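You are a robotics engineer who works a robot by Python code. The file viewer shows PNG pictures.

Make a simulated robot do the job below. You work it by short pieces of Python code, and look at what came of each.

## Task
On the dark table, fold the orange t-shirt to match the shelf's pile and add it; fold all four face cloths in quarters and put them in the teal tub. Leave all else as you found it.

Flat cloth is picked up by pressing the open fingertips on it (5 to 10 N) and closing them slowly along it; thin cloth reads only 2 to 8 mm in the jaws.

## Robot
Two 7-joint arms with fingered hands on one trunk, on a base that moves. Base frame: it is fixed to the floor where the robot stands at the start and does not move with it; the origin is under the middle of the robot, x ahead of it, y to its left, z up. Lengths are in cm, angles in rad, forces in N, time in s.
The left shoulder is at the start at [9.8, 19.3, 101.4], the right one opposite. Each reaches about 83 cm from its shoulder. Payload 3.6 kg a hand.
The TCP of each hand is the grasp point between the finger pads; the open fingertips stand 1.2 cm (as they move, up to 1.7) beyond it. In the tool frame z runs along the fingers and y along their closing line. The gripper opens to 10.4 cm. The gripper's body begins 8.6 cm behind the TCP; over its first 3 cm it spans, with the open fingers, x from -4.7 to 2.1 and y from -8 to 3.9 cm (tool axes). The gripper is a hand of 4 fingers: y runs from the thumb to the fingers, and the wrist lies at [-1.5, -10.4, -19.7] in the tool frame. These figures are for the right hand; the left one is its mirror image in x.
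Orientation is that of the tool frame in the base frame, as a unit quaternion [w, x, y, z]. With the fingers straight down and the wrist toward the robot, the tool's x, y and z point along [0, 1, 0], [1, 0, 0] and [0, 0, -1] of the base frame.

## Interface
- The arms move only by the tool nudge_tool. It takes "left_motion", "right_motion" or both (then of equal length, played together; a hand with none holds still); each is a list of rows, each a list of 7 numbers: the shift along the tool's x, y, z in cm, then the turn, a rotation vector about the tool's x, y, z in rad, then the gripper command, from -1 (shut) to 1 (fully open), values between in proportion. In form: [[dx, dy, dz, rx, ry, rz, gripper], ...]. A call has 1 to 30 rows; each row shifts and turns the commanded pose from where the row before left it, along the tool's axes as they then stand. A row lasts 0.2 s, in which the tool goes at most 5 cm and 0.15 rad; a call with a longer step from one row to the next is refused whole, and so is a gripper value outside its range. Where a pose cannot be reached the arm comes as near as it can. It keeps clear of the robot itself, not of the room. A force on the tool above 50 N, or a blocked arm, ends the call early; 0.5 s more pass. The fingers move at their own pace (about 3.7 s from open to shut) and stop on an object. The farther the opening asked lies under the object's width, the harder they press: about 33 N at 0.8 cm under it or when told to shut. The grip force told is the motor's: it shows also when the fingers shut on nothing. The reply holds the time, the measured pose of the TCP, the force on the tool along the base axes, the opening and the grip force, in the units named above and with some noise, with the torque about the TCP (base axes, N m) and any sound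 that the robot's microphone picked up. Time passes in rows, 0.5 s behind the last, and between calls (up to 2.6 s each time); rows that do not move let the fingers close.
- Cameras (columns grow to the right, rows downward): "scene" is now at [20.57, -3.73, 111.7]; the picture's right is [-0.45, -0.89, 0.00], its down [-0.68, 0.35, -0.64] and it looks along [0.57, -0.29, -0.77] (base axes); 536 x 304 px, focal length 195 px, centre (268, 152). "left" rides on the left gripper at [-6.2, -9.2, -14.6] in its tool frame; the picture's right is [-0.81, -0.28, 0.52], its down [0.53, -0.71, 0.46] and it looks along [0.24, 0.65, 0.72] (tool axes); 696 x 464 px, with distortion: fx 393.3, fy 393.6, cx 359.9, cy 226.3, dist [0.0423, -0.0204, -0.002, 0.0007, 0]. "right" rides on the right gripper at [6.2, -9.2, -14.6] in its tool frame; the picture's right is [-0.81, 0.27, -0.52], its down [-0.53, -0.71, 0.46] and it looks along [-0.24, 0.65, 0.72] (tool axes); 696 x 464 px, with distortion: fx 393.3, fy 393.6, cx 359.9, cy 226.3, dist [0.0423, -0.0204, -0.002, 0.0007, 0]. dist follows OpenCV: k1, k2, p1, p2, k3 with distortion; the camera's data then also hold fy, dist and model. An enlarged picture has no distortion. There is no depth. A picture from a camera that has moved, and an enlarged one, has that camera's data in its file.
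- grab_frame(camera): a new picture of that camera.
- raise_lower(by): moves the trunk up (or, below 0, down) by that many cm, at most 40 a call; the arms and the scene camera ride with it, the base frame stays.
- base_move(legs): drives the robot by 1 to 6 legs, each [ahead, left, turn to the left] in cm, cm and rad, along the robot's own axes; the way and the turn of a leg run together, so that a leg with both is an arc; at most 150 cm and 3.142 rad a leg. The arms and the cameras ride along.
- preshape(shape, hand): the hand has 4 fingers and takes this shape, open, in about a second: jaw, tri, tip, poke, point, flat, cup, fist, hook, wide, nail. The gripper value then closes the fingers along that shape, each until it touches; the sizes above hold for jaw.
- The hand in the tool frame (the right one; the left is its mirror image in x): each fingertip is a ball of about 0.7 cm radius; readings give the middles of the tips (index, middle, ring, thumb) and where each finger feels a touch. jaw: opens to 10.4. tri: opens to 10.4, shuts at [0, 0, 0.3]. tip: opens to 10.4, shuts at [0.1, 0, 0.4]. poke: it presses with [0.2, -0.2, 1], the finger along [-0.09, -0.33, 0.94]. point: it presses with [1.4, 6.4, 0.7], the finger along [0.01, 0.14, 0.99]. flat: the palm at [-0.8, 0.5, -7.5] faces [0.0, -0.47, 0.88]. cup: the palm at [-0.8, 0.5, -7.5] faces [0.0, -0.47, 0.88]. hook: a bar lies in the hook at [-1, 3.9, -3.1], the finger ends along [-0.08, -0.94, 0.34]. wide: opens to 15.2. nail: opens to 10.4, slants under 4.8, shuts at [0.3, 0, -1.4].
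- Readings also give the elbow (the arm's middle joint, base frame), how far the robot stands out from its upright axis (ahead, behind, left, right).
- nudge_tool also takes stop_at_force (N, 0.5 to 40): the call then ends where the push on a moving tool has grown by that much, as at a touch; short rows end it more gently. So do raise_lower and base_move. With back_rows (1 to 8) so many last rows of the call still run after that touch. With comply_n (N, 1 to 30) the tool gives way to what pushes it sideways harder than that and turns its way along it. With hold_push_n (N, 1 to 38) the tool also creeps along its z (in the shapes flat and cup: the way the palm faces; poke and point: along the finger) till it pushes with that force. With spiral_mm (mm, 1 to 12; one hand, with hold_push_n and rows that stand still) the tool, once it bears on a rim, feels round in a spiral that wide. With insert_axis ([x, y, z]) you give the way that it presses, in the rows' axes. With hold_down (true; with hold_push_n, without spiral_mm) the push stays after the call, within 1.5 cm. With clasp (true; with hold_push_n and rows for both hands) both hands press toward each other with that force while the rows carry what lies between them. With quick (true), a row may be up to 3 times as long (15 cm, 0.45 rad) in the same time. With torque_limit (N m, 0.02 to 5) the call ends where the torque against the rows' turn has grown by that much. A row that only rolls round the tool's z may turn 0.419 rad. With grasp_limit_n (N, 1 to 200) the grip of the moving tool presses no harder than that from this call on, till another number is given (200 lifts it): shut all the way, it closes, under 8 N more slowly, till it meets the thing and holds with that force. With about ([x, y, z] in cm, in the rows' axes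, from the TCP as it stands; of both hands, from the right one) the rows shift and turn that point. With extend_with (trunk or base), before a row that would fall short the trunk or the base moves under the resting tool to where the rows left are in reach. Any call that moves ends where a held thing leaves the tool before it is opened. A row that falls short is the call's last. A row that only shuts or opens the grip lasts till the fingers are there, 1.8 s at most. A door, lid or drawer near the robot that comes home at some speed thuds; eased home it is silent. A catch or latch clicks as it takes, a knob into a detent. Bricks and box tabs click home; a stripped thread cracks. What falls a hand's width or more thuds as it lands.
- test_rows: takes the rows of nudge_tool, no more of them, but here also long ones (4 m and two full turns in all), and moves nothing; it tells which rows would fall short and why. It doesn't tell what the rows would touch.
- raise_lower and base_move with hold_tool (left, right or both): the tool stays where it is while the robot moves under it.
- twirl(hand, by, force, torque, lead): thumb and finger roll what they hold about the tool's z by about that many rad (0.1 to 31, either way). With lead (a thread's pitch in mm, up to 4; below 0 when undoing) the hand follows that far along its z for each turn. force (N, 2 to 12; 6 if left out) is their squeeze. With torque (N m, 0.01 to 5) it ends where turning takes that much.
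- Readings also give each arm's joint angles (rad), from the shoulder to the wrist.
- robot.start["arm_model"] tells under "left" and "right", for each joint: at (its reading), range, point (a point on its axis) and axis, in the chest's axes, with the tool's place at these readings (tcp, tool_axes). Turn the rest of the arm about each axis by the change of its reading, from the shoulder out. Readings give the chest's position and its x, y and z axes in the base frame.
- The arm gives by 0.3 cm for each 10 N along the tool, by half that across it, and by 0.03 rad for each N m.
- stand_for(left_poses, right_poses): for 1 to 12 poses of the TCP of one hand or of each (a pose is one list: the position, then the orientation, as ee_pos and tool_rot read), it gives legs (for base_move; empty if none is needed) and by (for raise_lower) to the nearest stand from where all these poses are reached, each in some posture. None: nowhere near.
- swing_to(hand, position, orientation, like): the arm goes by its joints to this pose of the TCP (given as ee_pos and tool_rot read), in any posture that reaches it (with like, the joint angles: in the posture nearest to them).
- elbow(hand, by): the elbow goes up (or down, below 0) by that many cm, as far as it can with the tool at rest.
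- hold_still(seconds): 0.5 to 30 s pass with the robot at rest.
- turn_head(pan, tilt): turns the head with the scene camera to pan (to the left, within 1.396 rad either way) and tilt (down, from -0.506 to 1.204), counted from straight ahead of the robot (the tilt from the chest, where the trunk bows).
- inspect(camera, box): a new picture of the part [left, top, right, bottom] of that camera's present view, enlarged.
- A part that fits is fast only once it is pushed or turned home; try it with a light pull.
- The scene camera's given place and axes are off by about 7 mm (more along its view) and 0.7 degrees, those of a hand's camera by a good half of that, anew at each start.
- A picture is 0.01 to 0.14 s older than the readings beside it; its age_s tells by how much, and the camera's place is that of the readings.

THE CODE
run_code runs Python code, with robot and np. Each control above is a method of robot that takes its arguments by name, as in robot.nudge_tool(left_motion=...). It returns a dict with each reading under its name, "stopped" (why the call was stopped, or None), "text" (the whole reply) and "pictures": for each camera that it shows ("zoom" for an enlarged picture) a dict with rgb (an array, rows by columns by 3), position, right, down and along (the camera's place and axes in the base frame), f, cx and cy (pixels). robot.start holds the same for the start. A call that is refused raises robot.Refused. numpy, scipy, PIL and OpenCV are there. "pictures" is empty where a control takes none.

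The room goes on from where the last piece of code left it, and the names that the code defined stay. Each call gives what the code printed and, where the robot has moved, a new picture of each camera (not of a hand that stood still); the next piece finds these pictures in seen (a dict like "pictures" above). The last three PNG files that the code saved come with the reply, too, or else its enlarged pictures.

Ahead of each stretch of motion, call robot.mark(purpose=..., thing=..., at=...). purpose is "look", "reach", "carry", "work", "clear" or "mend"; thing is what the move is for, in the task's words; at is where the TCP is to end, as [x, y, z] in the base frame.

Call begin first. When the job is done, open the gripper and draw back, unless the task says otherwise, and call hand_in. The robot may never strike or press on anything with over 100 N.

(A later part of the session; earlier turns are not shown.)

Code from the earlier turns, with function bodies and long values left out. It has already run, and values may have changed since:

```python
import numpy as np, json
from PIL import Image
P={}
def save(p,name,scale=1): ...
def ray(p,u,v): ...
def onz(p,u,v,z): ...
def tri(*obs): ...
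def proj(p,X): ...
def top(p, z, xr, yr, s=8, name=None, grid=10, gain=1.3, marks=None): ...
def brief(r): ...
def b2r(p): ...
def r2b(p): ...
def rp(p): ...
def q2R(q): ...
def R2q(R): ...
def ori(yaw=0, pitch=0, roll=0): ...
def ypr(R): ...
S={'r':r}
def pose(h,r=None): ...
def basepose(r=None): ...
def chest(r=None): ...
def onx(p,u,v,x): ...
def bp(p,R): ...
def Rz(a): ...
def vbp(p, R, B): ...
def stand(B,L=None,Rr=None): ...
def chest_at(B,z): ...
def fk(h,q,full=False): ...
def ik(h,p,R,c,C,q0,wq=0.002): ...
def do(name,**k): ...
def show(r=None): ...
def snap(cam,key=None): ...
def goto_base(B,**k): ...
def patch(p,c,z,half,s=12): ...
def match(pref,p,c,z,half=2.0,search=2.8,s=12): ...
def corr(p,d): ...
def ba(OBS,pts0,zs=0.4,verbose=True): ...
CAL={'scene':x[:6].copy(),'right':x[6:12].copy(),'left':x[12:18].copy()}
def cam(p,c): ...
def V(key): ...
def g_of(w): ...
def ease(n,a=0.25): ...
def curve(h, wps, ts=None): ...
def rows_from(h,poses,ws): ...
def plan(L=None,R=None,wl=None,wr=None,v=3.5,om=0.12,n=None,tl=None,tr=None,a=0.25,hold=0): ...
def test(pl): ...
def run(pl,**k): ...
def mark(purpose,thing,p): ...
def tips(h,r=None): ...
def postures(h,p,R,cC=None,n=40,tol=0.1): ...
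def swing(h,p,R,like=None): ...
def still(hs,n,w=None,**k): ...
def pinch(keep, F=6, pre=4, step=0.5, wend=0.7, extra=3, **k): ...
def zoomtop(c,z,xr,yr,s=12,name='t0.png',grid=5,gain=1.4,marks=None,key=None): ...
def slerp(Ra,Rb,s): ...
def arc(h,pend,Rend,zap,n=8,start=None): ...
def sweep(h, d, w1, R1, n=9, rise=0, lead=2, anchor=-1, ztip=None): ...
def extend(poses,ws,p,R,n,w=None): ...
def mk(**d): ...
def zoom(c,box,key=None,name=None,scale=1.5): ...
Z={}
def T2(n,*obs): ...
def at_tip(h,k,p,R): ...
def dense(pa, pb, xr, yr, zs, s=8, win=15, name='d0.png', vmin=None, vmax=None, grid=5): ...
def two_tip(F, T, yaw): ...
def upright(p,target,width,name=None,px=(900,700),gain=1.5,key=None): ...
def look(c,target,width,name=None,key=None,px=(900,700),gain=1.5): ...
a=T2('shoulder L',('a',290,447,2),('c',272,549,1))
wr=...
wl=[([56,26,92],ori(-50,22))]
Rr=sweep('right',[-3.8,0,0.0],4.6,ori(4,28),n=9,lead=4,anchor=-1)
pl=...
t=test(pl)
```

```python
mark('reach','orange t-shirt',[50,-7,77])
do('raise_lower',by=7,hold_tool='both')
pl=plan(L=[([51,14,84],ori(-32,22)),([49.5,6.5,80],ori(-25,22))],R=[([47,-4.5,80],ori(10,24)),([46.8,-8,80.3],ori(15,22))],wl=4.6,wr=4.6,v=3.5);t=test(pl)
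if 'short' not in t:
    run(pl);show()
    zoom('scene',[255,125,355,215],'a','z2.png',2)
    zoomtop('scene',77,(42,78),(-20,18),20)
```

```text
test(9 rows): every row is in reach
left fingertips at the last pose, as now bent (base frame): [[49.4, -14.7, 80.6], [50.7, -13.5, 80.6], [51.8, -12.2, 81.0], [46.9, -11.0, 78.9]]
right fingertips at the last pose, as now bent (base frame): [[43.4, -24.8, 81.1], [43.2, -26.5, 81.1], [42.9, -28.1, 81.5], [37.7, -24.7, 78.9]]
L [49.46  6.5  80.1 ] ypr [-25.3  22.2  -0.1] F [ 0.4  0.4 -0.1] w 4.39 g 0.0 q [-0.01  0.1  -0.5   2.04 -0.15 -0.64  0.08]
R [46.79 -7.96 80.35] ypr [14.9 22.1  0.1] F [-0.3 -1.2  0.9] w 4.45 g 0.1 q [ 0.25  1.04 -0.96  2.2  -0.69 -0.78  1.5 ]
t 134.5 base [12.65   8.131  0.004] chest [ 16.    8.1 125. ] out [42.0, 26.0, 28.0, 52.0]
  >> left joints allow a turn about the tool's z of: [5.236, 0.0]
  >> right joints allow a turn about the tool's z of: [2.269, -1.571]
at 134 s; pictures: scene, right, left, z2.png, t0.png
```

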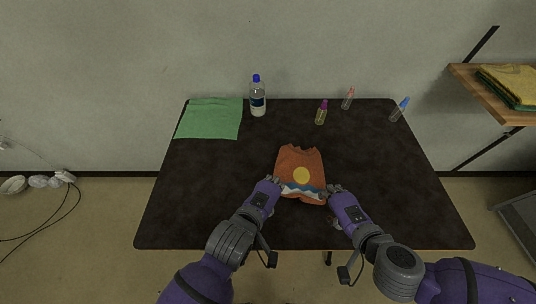

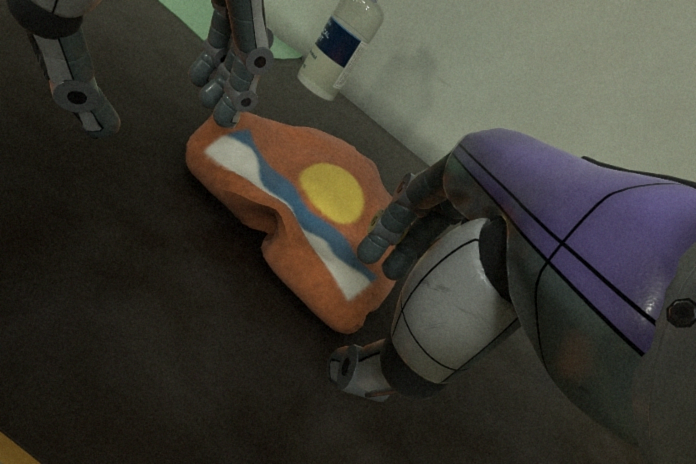

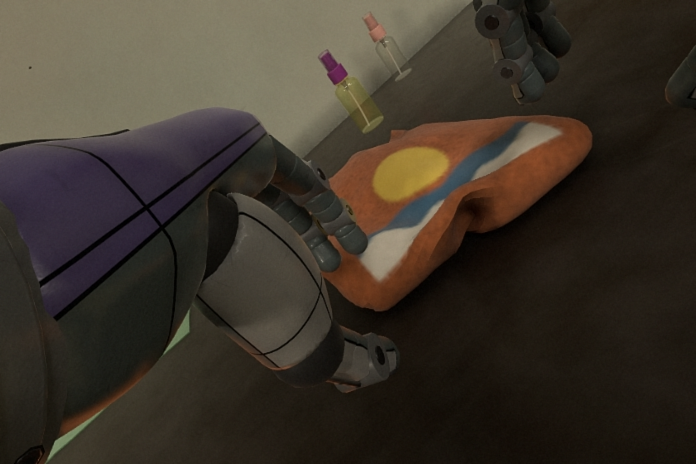

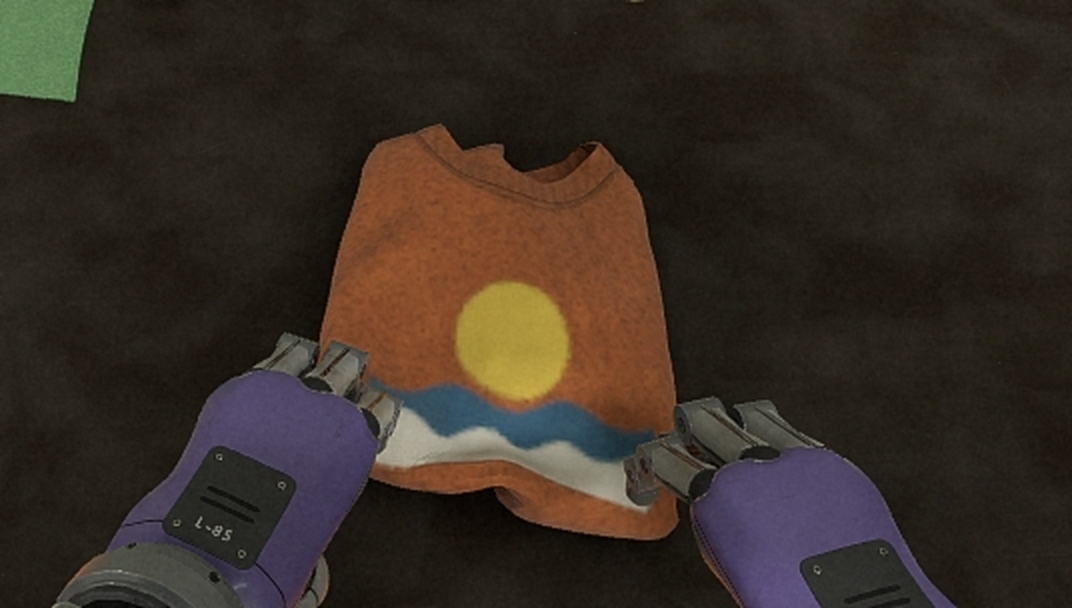

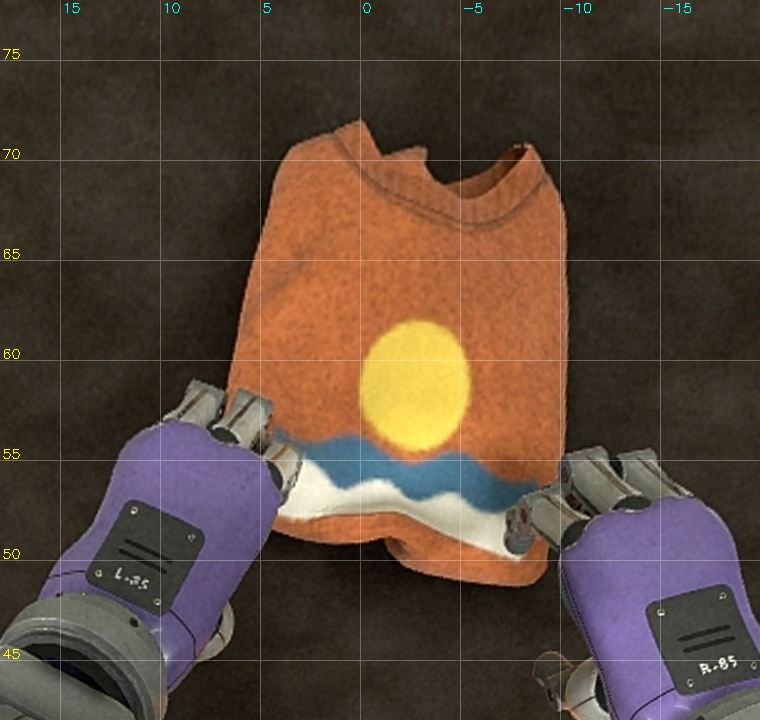

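```python
pl_=cam(snap('left'),'left');pr_=cam(snap('right'),'right');Z['l']=pl_;Z['r']=pr_
T2('sun',('a',513,341,2),('l',411,174,1),('r',331,193,1))
T2('print R',('a',645,510,2),('l',563,131,1),('r',349,301,1))
T2('print L',('l',381,281,1),('r',204,152,1))
T2('groove top',('a',500,487,2),('l',470,200,1),('r',275,210,1))
a=top(pl_,76.2,(44,62),(-13,10),22,grid=2,marks=list(tips('left')),gain=1.8)
b=top(pr_,76.2,(44,62),(-13,10),22,grid=2,marks=list(tips('right')),gain=1.8)
Image.fromarray(np.hstack([a,b])).save('t0.png')
look('right',[52,-1,77],26,'z1.png',gain=1.8);
```

```text
sun [57.78 -2.4  78.49] [0.12, 0.09, 0.05]
print R [49.84 -7.77 77.62] [0.04, 0.12, 0.08]
print L [52.21  4.88 77.73] [0.06, 0.06]
groove top [50.35 -1.21 78.72] [0.04, 0.1, 0.08]
at 134 s; pictures: t0.png, z1.png
```

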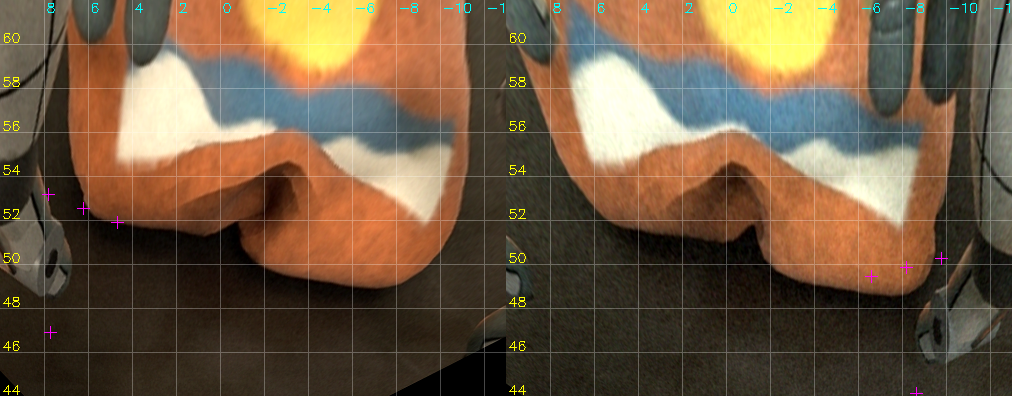

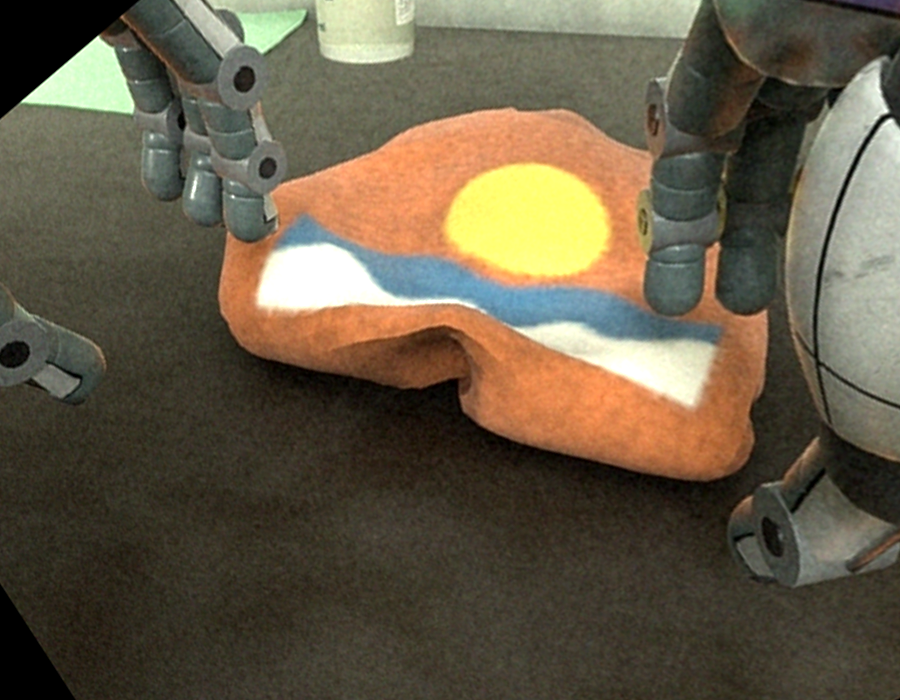

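```python
def scoop_thumb(h,c,yaw,zpin=76.75,zt=75.62,out=1.6,inn=3.6,N=7,napp=6,ztop=78.2):
    d=np.array([np.cos(np.radians(yaw)),np.sin(np.radians(yaw)),0]);c=np.array([c[0],c[1],0.])
    T0=c-d*out+[0,0,zt];F=c+d*inn+[0,0,zpin]
    p,R,w=two_tip(F,T0,yaw)
    f=curve(h,[(p+[0,0,ztop-zpin+0.8]-0.3*d,R),(p,R)]);poses=[f(s) for s in ease(napp)];ws=[w]*napp
    for i in range(1,N+1):
        T=T0+d*(out+inn-2.1)*i/N;p,R,w=two_tip(F,T,yaw);poses.append((p,R));ws.append(w)
    for i in range(3): poses.append((p+[0,0,0.07*(i+1)],R));ws.append(0)
    return poses,ws
pl=mk(left=scoop_thumb('left',[51.7,5.2],-28),right=scoop_thumb('right',[48.6,-7.4],10));t=test(pl)
if 'short' not in t:
    run(pl,stop_at_force=25,grasp_limit_n=22);show();print(S['r']['left_fingertips'],S['r']['right_fingertips'])
    zoom('scene',[255,125,355,215],'a','z2.png',2)
```

```text
test(16 rows): every row is in reach
left fingertips at the last pose, as now bent (base frame): [[52.8, -19.0, 77.7], [54.1, -17.9, 77.7], [55.3, -16.7, 78.1], [49.8, -14.4, 74.9]]
right fingertips at the last pose, as now bent (base frame): [[47.5, -25.7, 77.8], [47.2, -27.4, 77.8], [46.7, -28.9, 78.2], [42.1, -25.2, 75.0]]
L [53.84  4.12 76.77] ypr [-27.9  28.3  -0.2] F [-0.3  0.2  2.3] w 0.68 g 22.7 q [ 0.2   0.18 -0.63  1.76 -0.3  -0.42  0.39]
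R [51.01 -7.05 76.73] ypr [ 9.9 28.3 -0.1] F [-0.7 -1.2  2.2] w 0.73 g 22.1 q [ 0.26  0.83 -0.92  1.96 -0.91 -0.74  1.63]
t 139.8 base [12.659  8.134  0.004] chest [ 16.    8.1 125.1] out [45.0, 26.0, 30.0, 48.0]
  >> left joints allow a turn about the tool's z of: [1.745, 0.0]
  >> right joints allow a turn about the tool's z of: [1.92, -1.92]
[[-0.66, 1.31, 0.4], [1.08, 1.02, 0.38], [2.87, 0.64, 0.05], [-0.18, -0.21, -0.02]] [[0.44, 1.31, 0.52], [-1.16, 1.21, 0.45], [-2.7, 0.55, 0.02], [0.13, -0.4, 0.01]]
at 140 s; pictures: scene, right, left, z2.png
```

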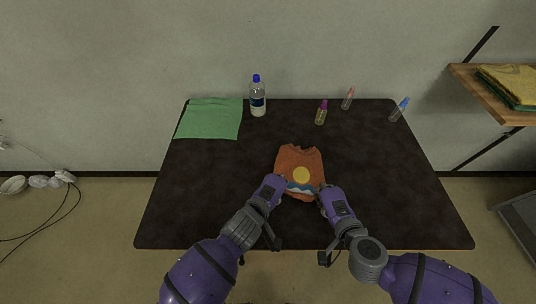

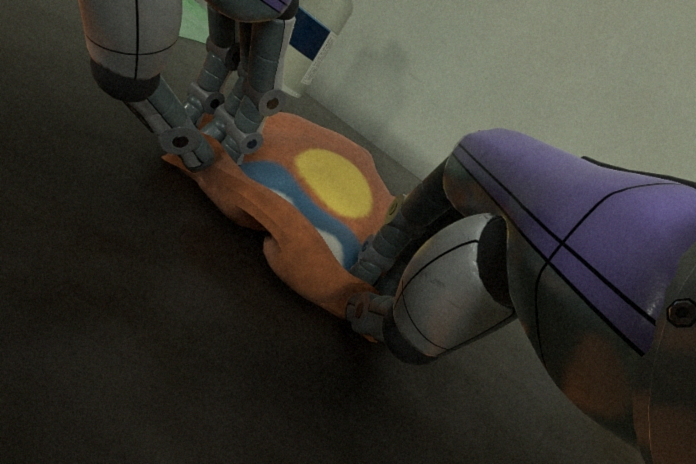

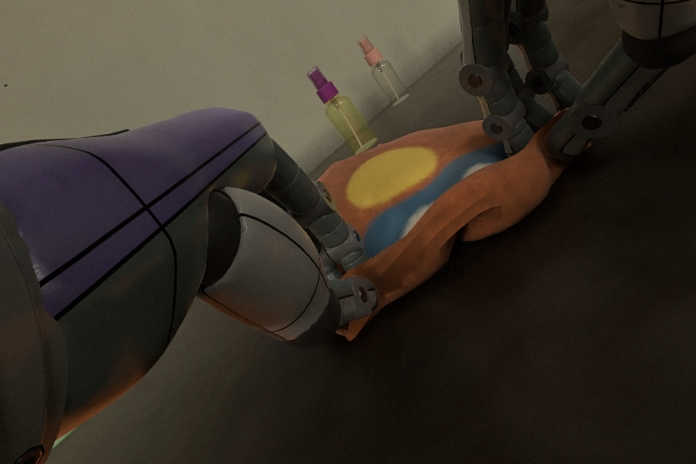

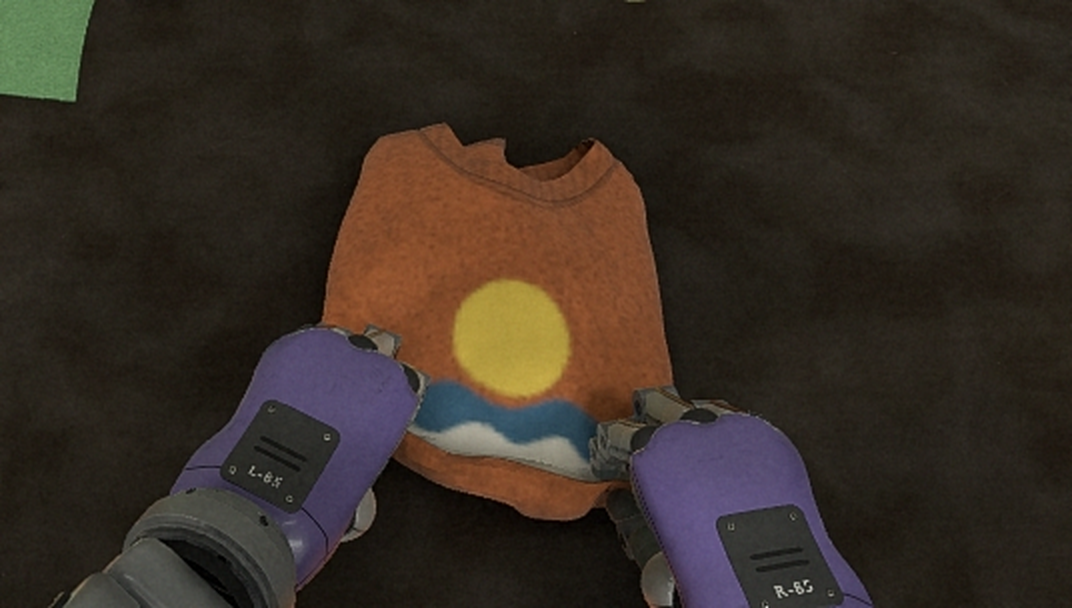

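```python
def pair(c,sep,yaw,pitch,yl=-18,yr=20):
    c=np.asarray(c,float);v=np.array([-np.sin(np.radians(yaw)),np.cos(np.radians(yaw)),0])
    return (c+v*sep/2,ori(yaw+yl,pitch)),(c-v*sep/2,ori(yaw+yr,pitch))
W=[pair([54.5,-1,82],12.8,-12,28,-16,22),pair([60,0,90],13.5,-8,32,-16,22),pair([66,2,97],13.6,-3,38),pair([69,3,102],13.6,0,45)]
pl=plan(L=[w[0] for w in W],R=[w[1] for w in W],tl=[.22,.52,.8,1],tr=[.22,.52,.8,1],v=2.2);t=test(pl)
if 'short' not in t:
    mark('carry','orange t-shirt',W[-1][1][0])
    run(pl);show()
    zoom('scene',[215,30,345,165],'a','z2.png',2)
```

```text
test(21 rows): every row is in reach
left fingertips at the last pose, as now bent (base frame): [[68.2, -17.9, 102.5], [69.1, -16.7, 102.4], [69.7, -15.0, 102.4], [67.4, -16.9, 101.8]]
right fingertips at the last pose, as now bent (base frame): [[63.8, -28.9, 102.5], [63.6, -30.6, 102.5], [62.8, -32.3, 102.3], [62.3, -29.2, 101.7]]
L [ 69.     9.8  101.89] ypr [-18.1  44.9   0.3] F [ 0.2 -1.  -0.6] w 0.44 g 21.9 q [ 0.62  0.22 -0.51  2.04 -0.13 -0.78  0.42]
R [ 69.03  -3.78 101.92] ypr [19.7 44.9  0.1] F [-0.8 -1.6  1.4] w 0.31 g 22.2 q [ 0.88  0.89 -0.86  2.08 -0.2  -0.63  1.18]
t 144.8 base [12.659  8.134  0.004] chest [ 16.    8.1 125.1] out [59.0, 26.0, 31.0, 50.0]
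  >> left joints allow a turn about the tool's z of: [5.236, -0.524]
  >> right joints allow a turn about the tool's z of: [2.443, -5.236]
at 146 s; pictures: scene, right, left, z2.png
```

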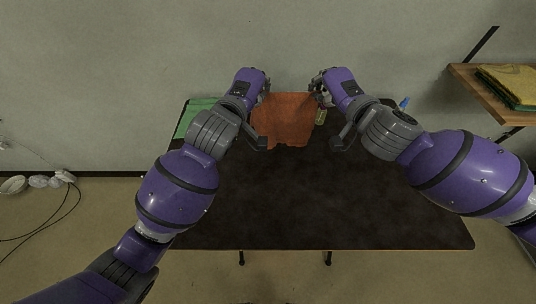

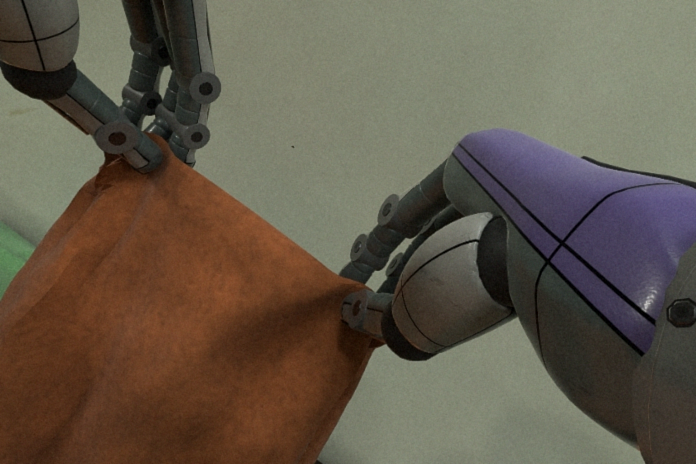

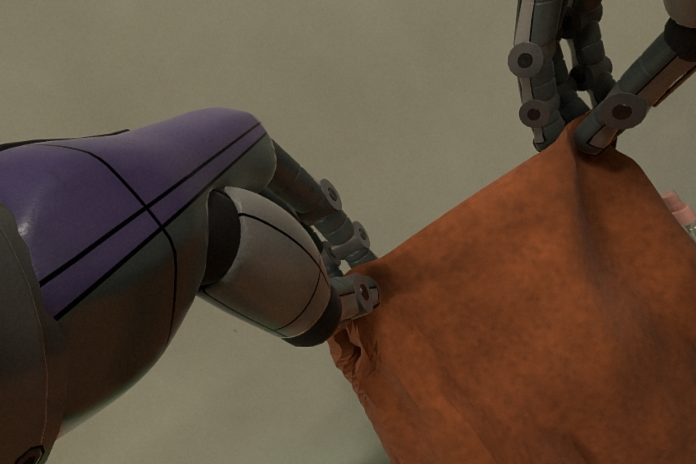

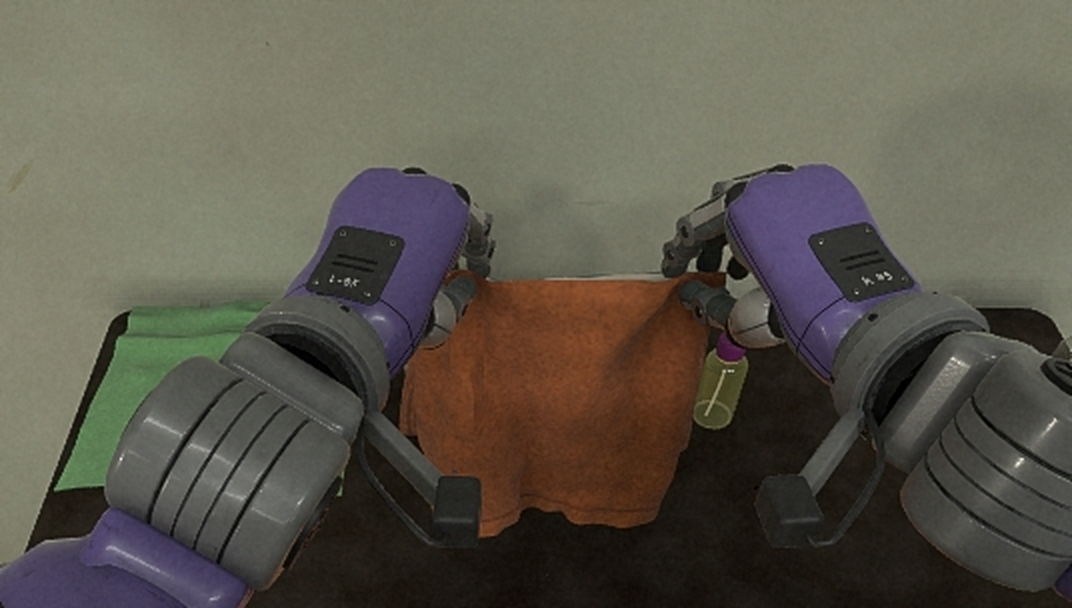

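```python
for u_,v_ in ((620,527),(490,537),(540,510)): print('hem',onx(Z['a'],u_/2,v_/2,68),onx(Z['a'],u_/2,v_/2,69.5))
ps=cam(snap('scene'),'scene')
top(ps,0,(-30,120),(-200,60),3.5,'t0.png',grid=20,gain=1.5)
top(V('s1'),90,(-100,120),(-230,0),3.5,'t1.png',grid=20,gain=1.5)
B=[19,-74.7,0]
Wp=[pair([69,-74.7,118],13.6,0,90),pair([91.5,-74.7,118],13.6,0,95),pair([83,-74.7,108],13.6,0,75),pair([73.7,-74.7,98.3],13.6,0,45)]
print(stand(B,[w[0] for w in Wp],[w[1] for w in Wp]))
c,C=chest_at(B,125)
for k,h in enumerate(('left','right')):
    q=S['r'][h+'_joint angles']
    for w in Wp:
        q,ep,er,pts=ik(h,*w[k],c,C,q);print(h,q.round(2),round(ep,1),round(er),pts[3].round(0),pts[5].round(0))
```

```text
hem [68.    -2.245 80.048] [69.5   -2.619 78.047]
hem [68.     7.695 78.666] [69.5    7.691 76.614]
hem [68.     3.978 82.114] [69.5    3.836 80.189]
legs: [] by: -10.0
left [ 0.34  0.09 -0.24  2.2  -0.21  0.03  0.33] 0.0 0 [ 27. -53.  93.] [ 51. -60. 108.]
left [ 1.03 -0.02 -0.15  1.09 -0.15  0.53  0.32] 0.0 0 [ 46. -57. 102.] [ 74. -61. 106.]
left [ 0.65  0.13 -0.27  1.65 -0.13  0.04  0.35] 0.0 0 [ 36. -52.  96.] [ 63. -60. 103.]
left [ 0.46  0.3  -0.38  2.04  0.   -0.62  0.33] 0.0 0 [ 30. -47.  95.] [ 54. -60. 105.]
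right [ 0.81  0.77 -0.93  2.19 -1.44 -0.81  1.97] 0.0 0 [  36. -114.  104.] [ 51. -90. 108.]
right [ 1.35  0.39 -1.16  1.07 -1.85 -0.85  2.81] 0.0 0 [  49. -103.  110.] [ 74. -89. 106.]
right [ 1.17  0.67 -1.24  1.64 -1.32 -0.73  2.24] 0.0 0 [  43. -111.  108.] [ 63. -90. 103.]
right [ 1.3   0.86 -1.52  2.03 -0.51 -0.85  1.69] 0.0 0 [  42. -116.  112.] [ 54. -90. 105.]
at 146 s; pictures: scene, t0.png, t1.png
```

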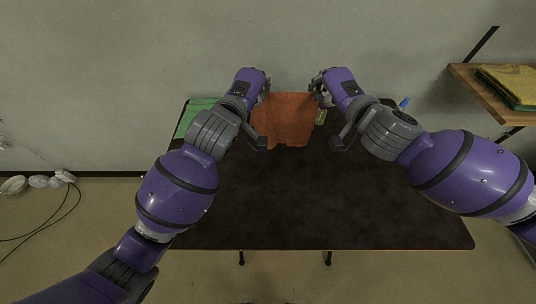

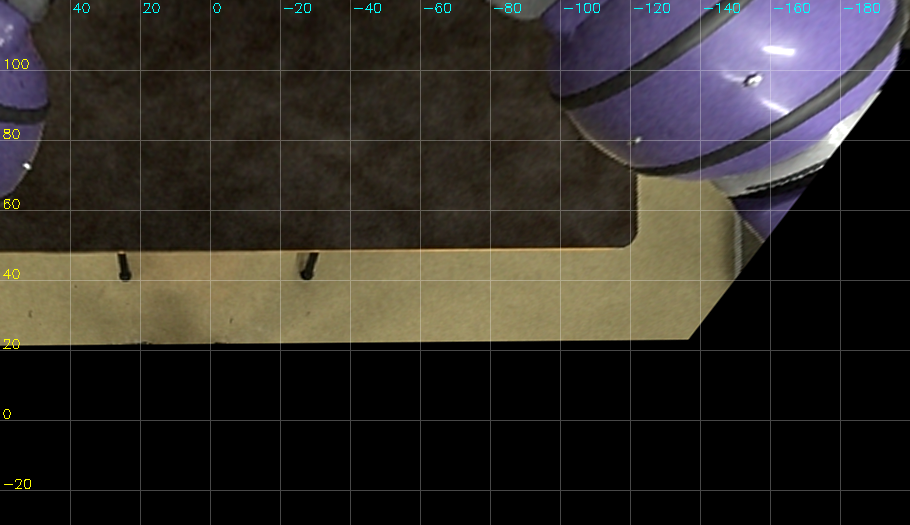

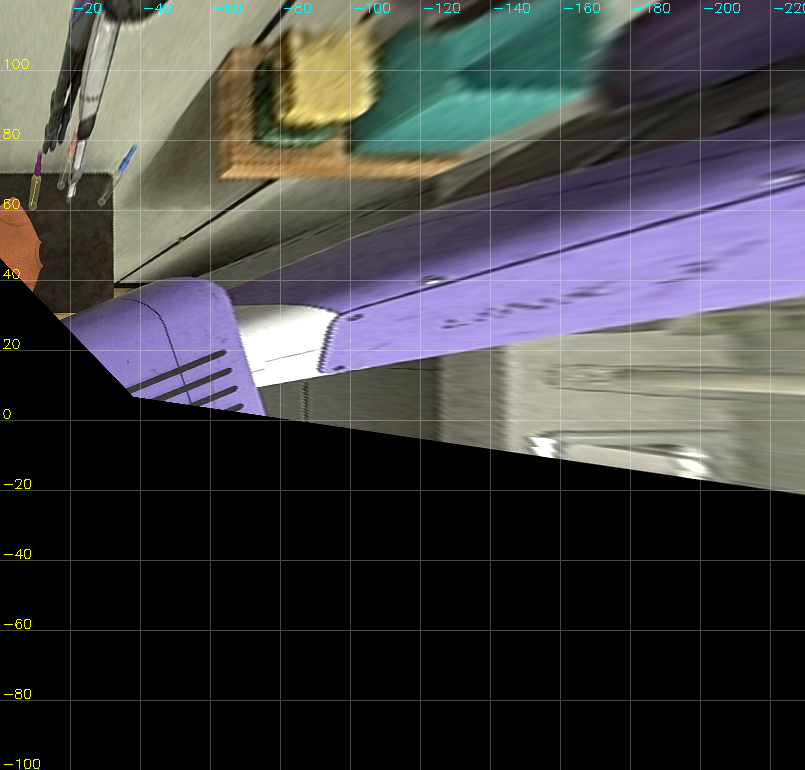

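```python
def pmove(W,**k):
    n=len(W);ts=k.pop('ts',None)
    return plan(L=[w[0] for w in W],R=[w[1] for w in W],tl=ts,tr=ts,**k)
pl=pmove([pair([68,6,109],13.6,0,90)],v=2.2,om=0.09);t=test(pl)
if 'short' not in t:
    mark('carry','orange t-shirt',[73.7,-81.5,98.3])
    run(pl);show()
    zoom('scene',[215,20,335,150],'a','z1.png',2);H0=(pose('left')[0]+pose('right')[0])/2
    pl=pmove([pair([64,8.1,118.5],13.6,0,90)],v=2.0);t=test(pl)
    if 'short' not in t:
        run(pl);show()
        zoom('scene',[208,0,328,130],'b','z2.png',2);H1=(pose('left')[0]+pose('right')[0])/2
```

```text
test(12 rows): every row is in reach
left fingertips at the last pose, as now bent (base frame): [[67.7, -14.6, 110.2], [68.8, -13.2, 109.9], [69.6, -11.6, 109.4], [67.6, -13.9, 108.8]]
right fingertips at the last pose, as now bent (base frame): [[63.2, -25.4, 110.1], [63.1, -27.5, 110.0], [62.6, -29.1, 109.3], [62.8, -25.9, 108.5]]
L [ 68.02  12.82 109.08] ypr [-177.8   89.9  160.1] F [-0.  -1.7 -0.4] w 0.44 g 22.6 q [ 0.39 -0.04 -0.19  1.81 -0.31  0.38  0.33]
R [ 67.94  -0.78 109.02] ypr [ 122.5   89.7 -102.3] F [-1.2 -3.6  2.6] w 0.23 g 21.6 q [ 0.38 -0.15  0.06  1.83 -0.9   0.56  0.94]
t 149.0 base [12.65   8.131  0.004] chest [ 16.    8.1 125.1] out [57.0, 26.0, 26.0, 26.0]
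  >> left joints allow a turn about the tool's z of: [1.571, -0.175]
  >> right joints allow a turn about the tool's z of: [0.0, -3.491]
test(7 rows): every row is in reach
left fingertips at the last pose, as now bent (base frame): [[64.8, -11.2, 119.7], [65.8, -9.7, 119.4], [66.7, -8.1, 118.9], [64.8, -10.4, 118.4]]
right fingertips at the last pose, as now bent (base frame): [[60.3, -22.1, 119.6], [60.2, -24.2, 119.4], [59.7, -25.6, 118.8], [59.9, -22.6, 118.0]]
L [ 63.97  14.94 118.46] ypr [-42.9  89.9  25. ] F [-0.  -1.7 -0.4] w 0.44 g 22.0 q [ 0.39  0.09 -0.24  2.19 -0.21  0.02  0.33]
R [ 64.     1.35 118.5 ] ypr [-68.9  89.8  89. ] F [-1.4 -3.6  2.3] w 0.23 g 22.0 q [ 0.4   0.12 -0.23  2.19 -0.79  0.03  0.97]
t 151.3 base [12.659  8.134  0.004] chest [ 16.    8.1 125.1] out [53.0, 26.0, 27.0, 28.0]
  >> left joints allow a turn about the tool's z of: [4.887, -0.175]
  >> right joints allow a turn about the tool's z of: [0.175, -1.396]
at 152 s; pictures: scene, right, left, z1.png, z2.png
```

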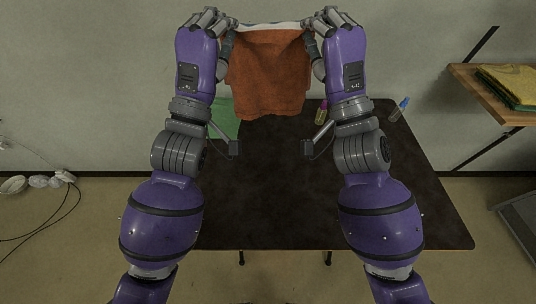

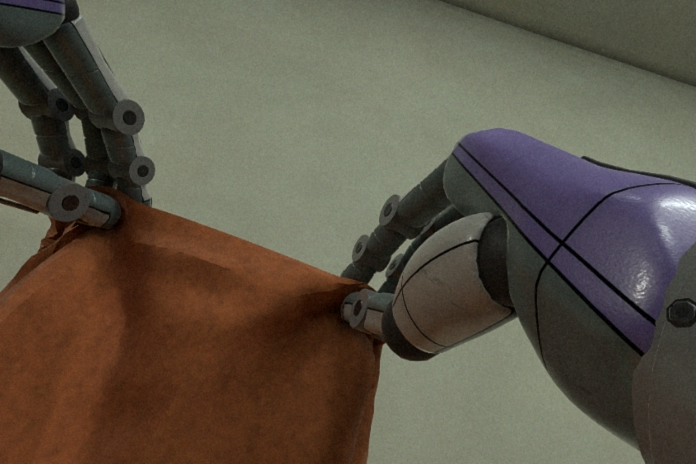

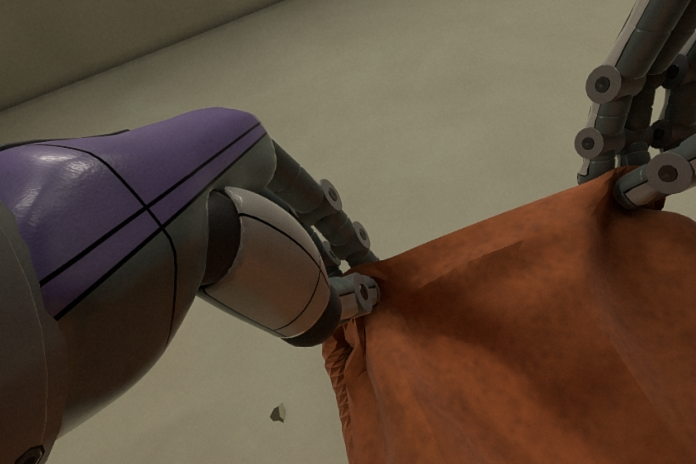

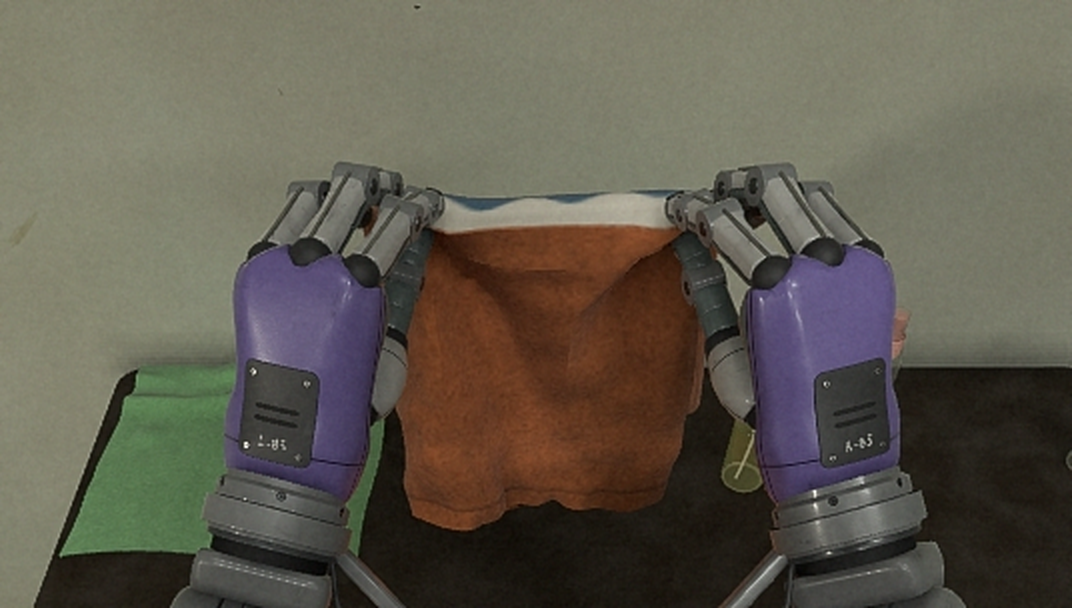

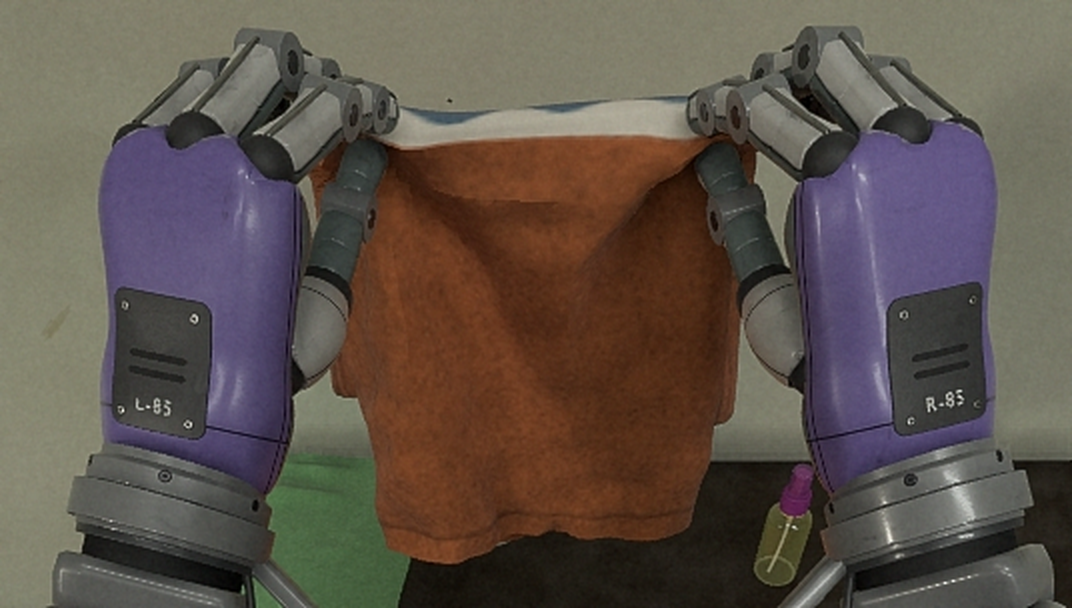

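```python
def sh(p,d):
    q=dict(p);q['position']=np.asarray(p['position'])-d;return q
Z['a2']=sh(Z['a'],H0);Z['b2']=sh(Z['b'],H1)
T2('hem L',('a2',462,530,2),('b2',440,564,2));T2('hem notch',('a2',553,500,2),('b2',553,530,2));T2('hem R',('a2',660,503,2),('b2',688,530,2));T2('shoulder R',('a2',697,410,2),('b2',730,420,2))
r=goto_base([16,-74.7,0]);show()
do('turn_head',pan=0,tilt=0.62)
P['s7']=snap('scene');save(P['s7'],'s7.png',2)
```

```text
hem L [ -3.4    4.86 -18.04] [0.1, 0.1]
hem notch [  0.11  -0.9  -19.04] [0.07, 0.07]
hem R [ -0.94  -7.78 -18.08] [0.11, 0.11]
shoulder R [  4.79 -10.26 -15.51] [0.04, 0.04]
L [ 67.66 -65.31 118.49] ypr [-87.5  89.9  70.4] F [-0.5 -1.8 -0.2] w 0.44 g 22.0 q [ 0.39  0.09 -0.24  2.19 -0.21  0.02  0.33]
R [ 67.87 -78.91 118.51] ypr [-86.9  89.8 107.8] F [-1.  -3.7  2.8] w 0.23 g 22.5 q [ 0.4   0.12 -0.22  2.18 -0.79  0.04  0.97]
t 159.4 base [ 16.936 -72.725   0.016] chest [ 19.7 -72.7 125.1] out [53.0, 26.0, 27.0, 28.0]
at 161 s; pictures: scene, right, left, s7.png
```

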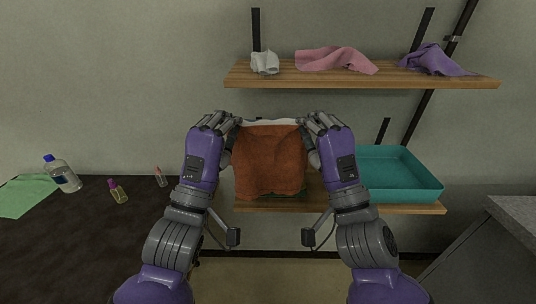

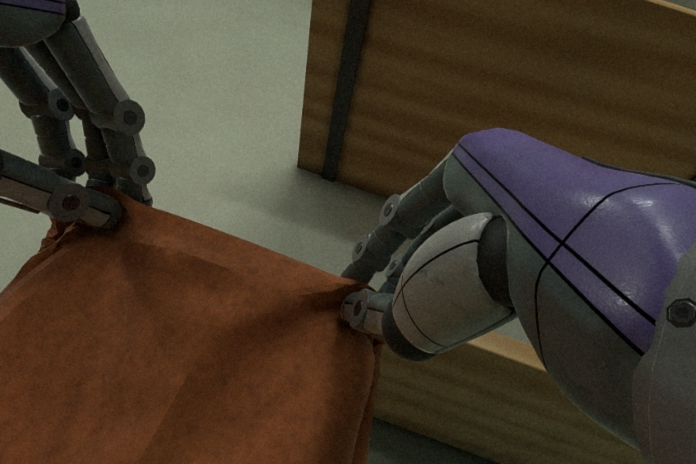

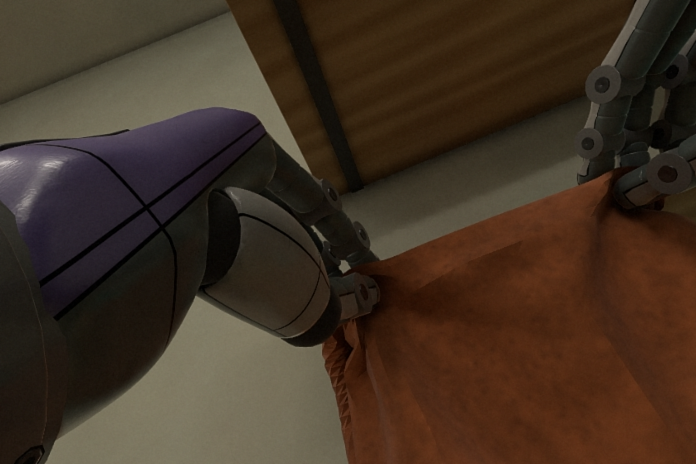

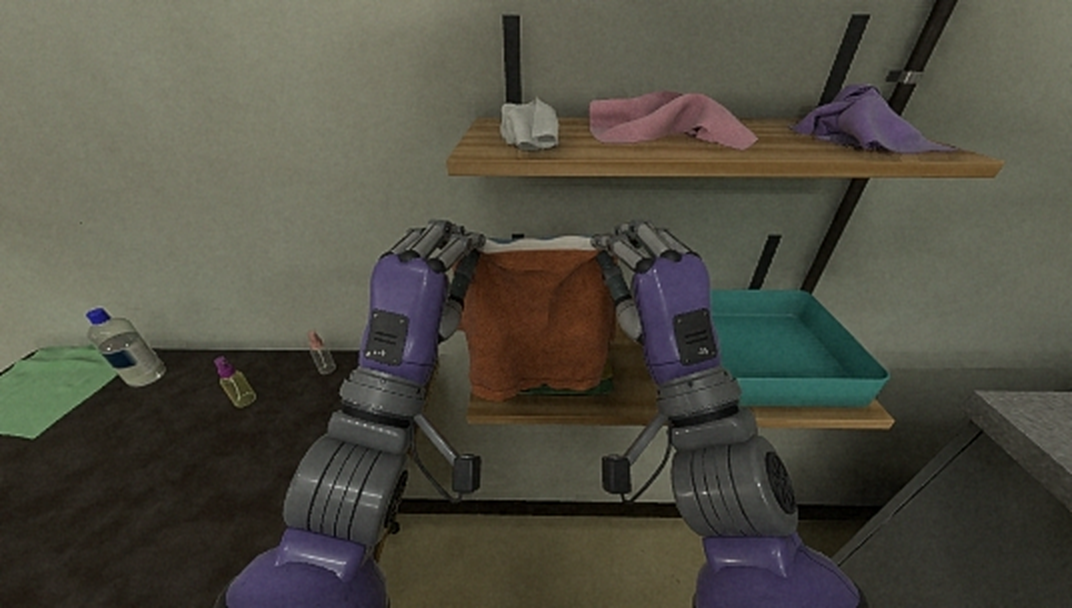

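```python
zoom('scene',[215,30,395,110],'u1','z1.png',2);zoom('scene',[380,25,510,105],'u2','z2.png',2);zoom('scene',[225,140,455,230],'u3','z3.png',2)
Z['r']=cam(snap('right'),'right');Z['l']=cam(snap('left'),'left')
def oldzoom(k,rawkey):
    raw=rp(P[rawkey]);p=corr(raw,CAL['scene']);A=np.array([raw['right'],raw['down'],raw['along']]).T;A2=np.array([p['right'],p['down'],p['along']]).T;M=A2@np.linalg.inv(A)
    zc=rp(P[k]);zc['position']=zc['position']+p['position']-raw['position']
    for kk in ('right','down','along'): zc[kk]=M@zc[kk]
    Z[k]=zc
for k,rk in (('z1','s1'),('z2','s1'),('z6','s3'),('z7','s3'),('z8','s3')): oldzoom(k,rk)
T2('upper back-left underside',('r',298,166,1),('l',333,196,1),('z6',50,368,2))
T2('bracket',('r',328,180,1),('l',356,191,1))
T2('lower FL',('z1',462,450,2),('z7',417,543,2))
for n,a,b in (('pile FL',(597,325),(518,420)),('pile FR',(930,215),(843,262)),('pile BL',(131,218),(130,248)),('pile BR',(490,141),(470,119)),('neck R',(378,162),(363,141))):
    T2(n,('z2',*a,2),('z8',*b,2))
```

```text
upper back-left underside [ 81.15 -62.18 132.88] [8.09, 4.96, 12.77]
bracket [102.55 -67.47 159.53] [0.07, 0.07]
lower FL [ 68.71 -62.21  91.65] [0.0, 0.0]
pile FL [ 73.27 -66.21  94.87] [0.05, 0.05]
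pile FR [ 72.9  -82.06  95.63] [0.04, 0.04]
pile BL [ 91.73 -64.63  95.4 ] [0.04, 0.04]
pile BR [ 92.01 -81.92  95.48] [0.0, 0.0]
neck R [ 94.04 -78.12  94.99] [0.06, 0.06]
at 161 s; pictures: z1.png, z2.png, z3.png
```

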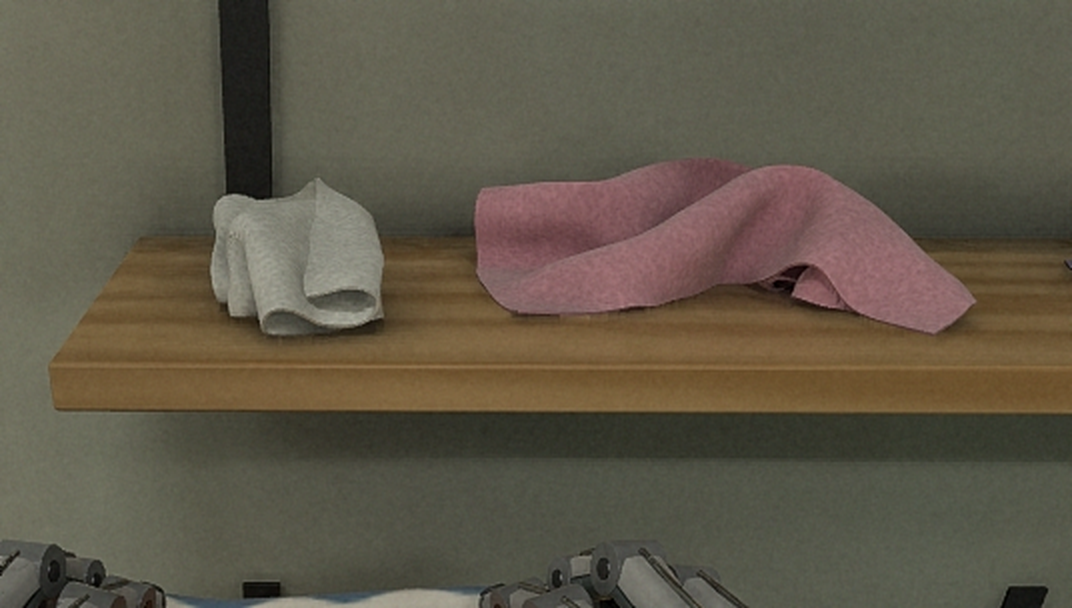

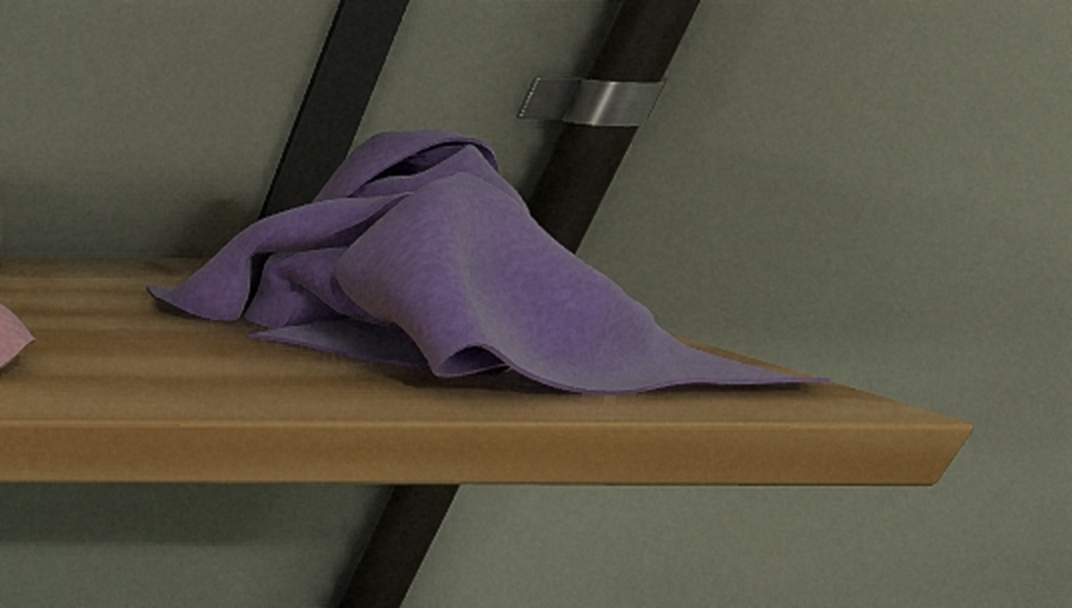

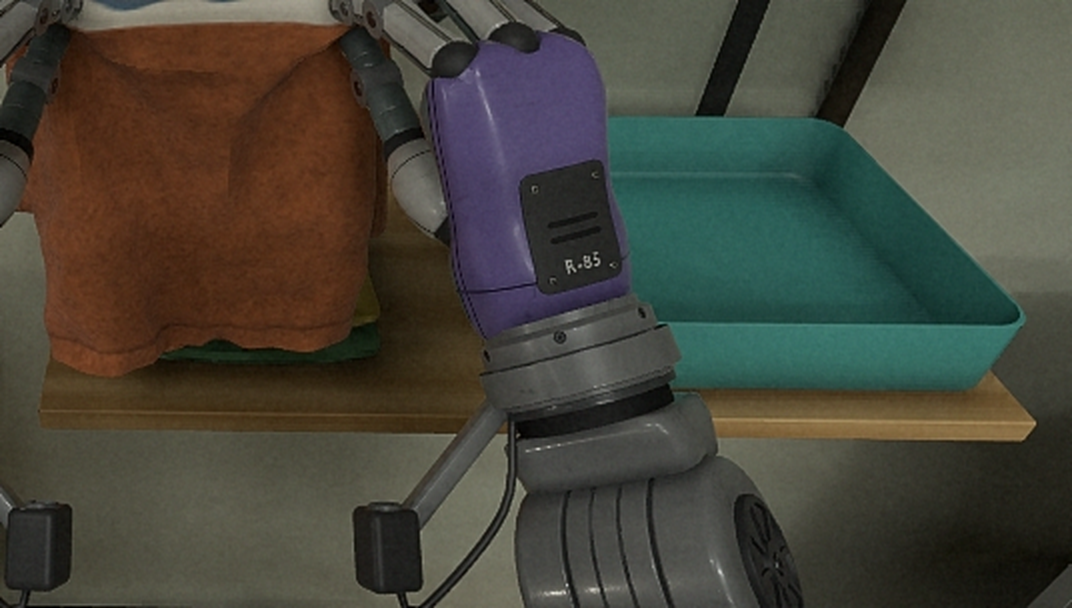

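```python
T2('mid FL top',('u1',50,365,2),('z6',337,394,2));T2('mid FL bottom',('u1',56,410,2),('z6',335,431,2));T2('mid BL top',('u1',140,238,2),('z6',48,338,2))
T2('mid FR top',('u2',974,424,2),('z6',1007,280,2));T2('mid FR bot',('u2',934,485,2),('z6',1004,305,2))
T2('lower FL',('u3',39,410,2),('z1',462,450,2),('z7',417,543,2));T2('lower FR',('u3',1036,423,2),('z1',973,276,2),('z7',1022,238,2))
T2('tub FR rim',('u3',1020,320,2),('z7',988,156,2),('z1',940,200,2));T2('tub BR rim',('u3',828,120,2),('z7',738,89,2))
T2('pink corner',('u1',975,300,2),('z6',717,291,2));T2('pink corner2',('u1',935,333,2),('z6',718,308,2))
T2('pink BL',('u1',481,188,2),('z6',362,253,2));T2('purple tip',('u2',829,380,2),('z6',955,270,2))
Z['t7']=Z['z7'];top(Z['z8'],95.5,(65,100),(-92,-58),20,'t0.png',grid=2);
```

```text
mid FL top [ 76.67 -62.13 124.79] [0.05, 0.05]
mid FL bottom [ 76.82 -62.1  123.12] [0.04, 0.04]
mid BL top [100.49 -61.97 124.67] [0.09, 0.09]
mid FR top [  77.06 -121.86  124.73] [0.2, 0.2]
mid FR bot [  76.84 -121.64  123.16] [0.13, 0.13]
lower FL [ 68.74 -62.17  91.7 ] [0.13, 0.07, 0.06]
lower FR [  69.24 -122.34   91.52] [0.1, 0.06, 0.04]
tub FR rim [  71.9  -120.4    97.26] [0.3, 0.04, 0.28]
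tub BR rim [  93.28 -120.42   97.25] [0.14, 0.14]
pink corner [ 82.53 -97.74 125.68] [0.21, 0.21]
pink corner2 [ 80.76 -95.69 124.98] [0.09, 0.09]
pink BL [ 93.7  -79.13 128.12] [0.06, 0.06]
purple tip [  79.96 -120.05  125.2 ] [0.16, 0.16]
at 161 s; pictures: t0.png
```

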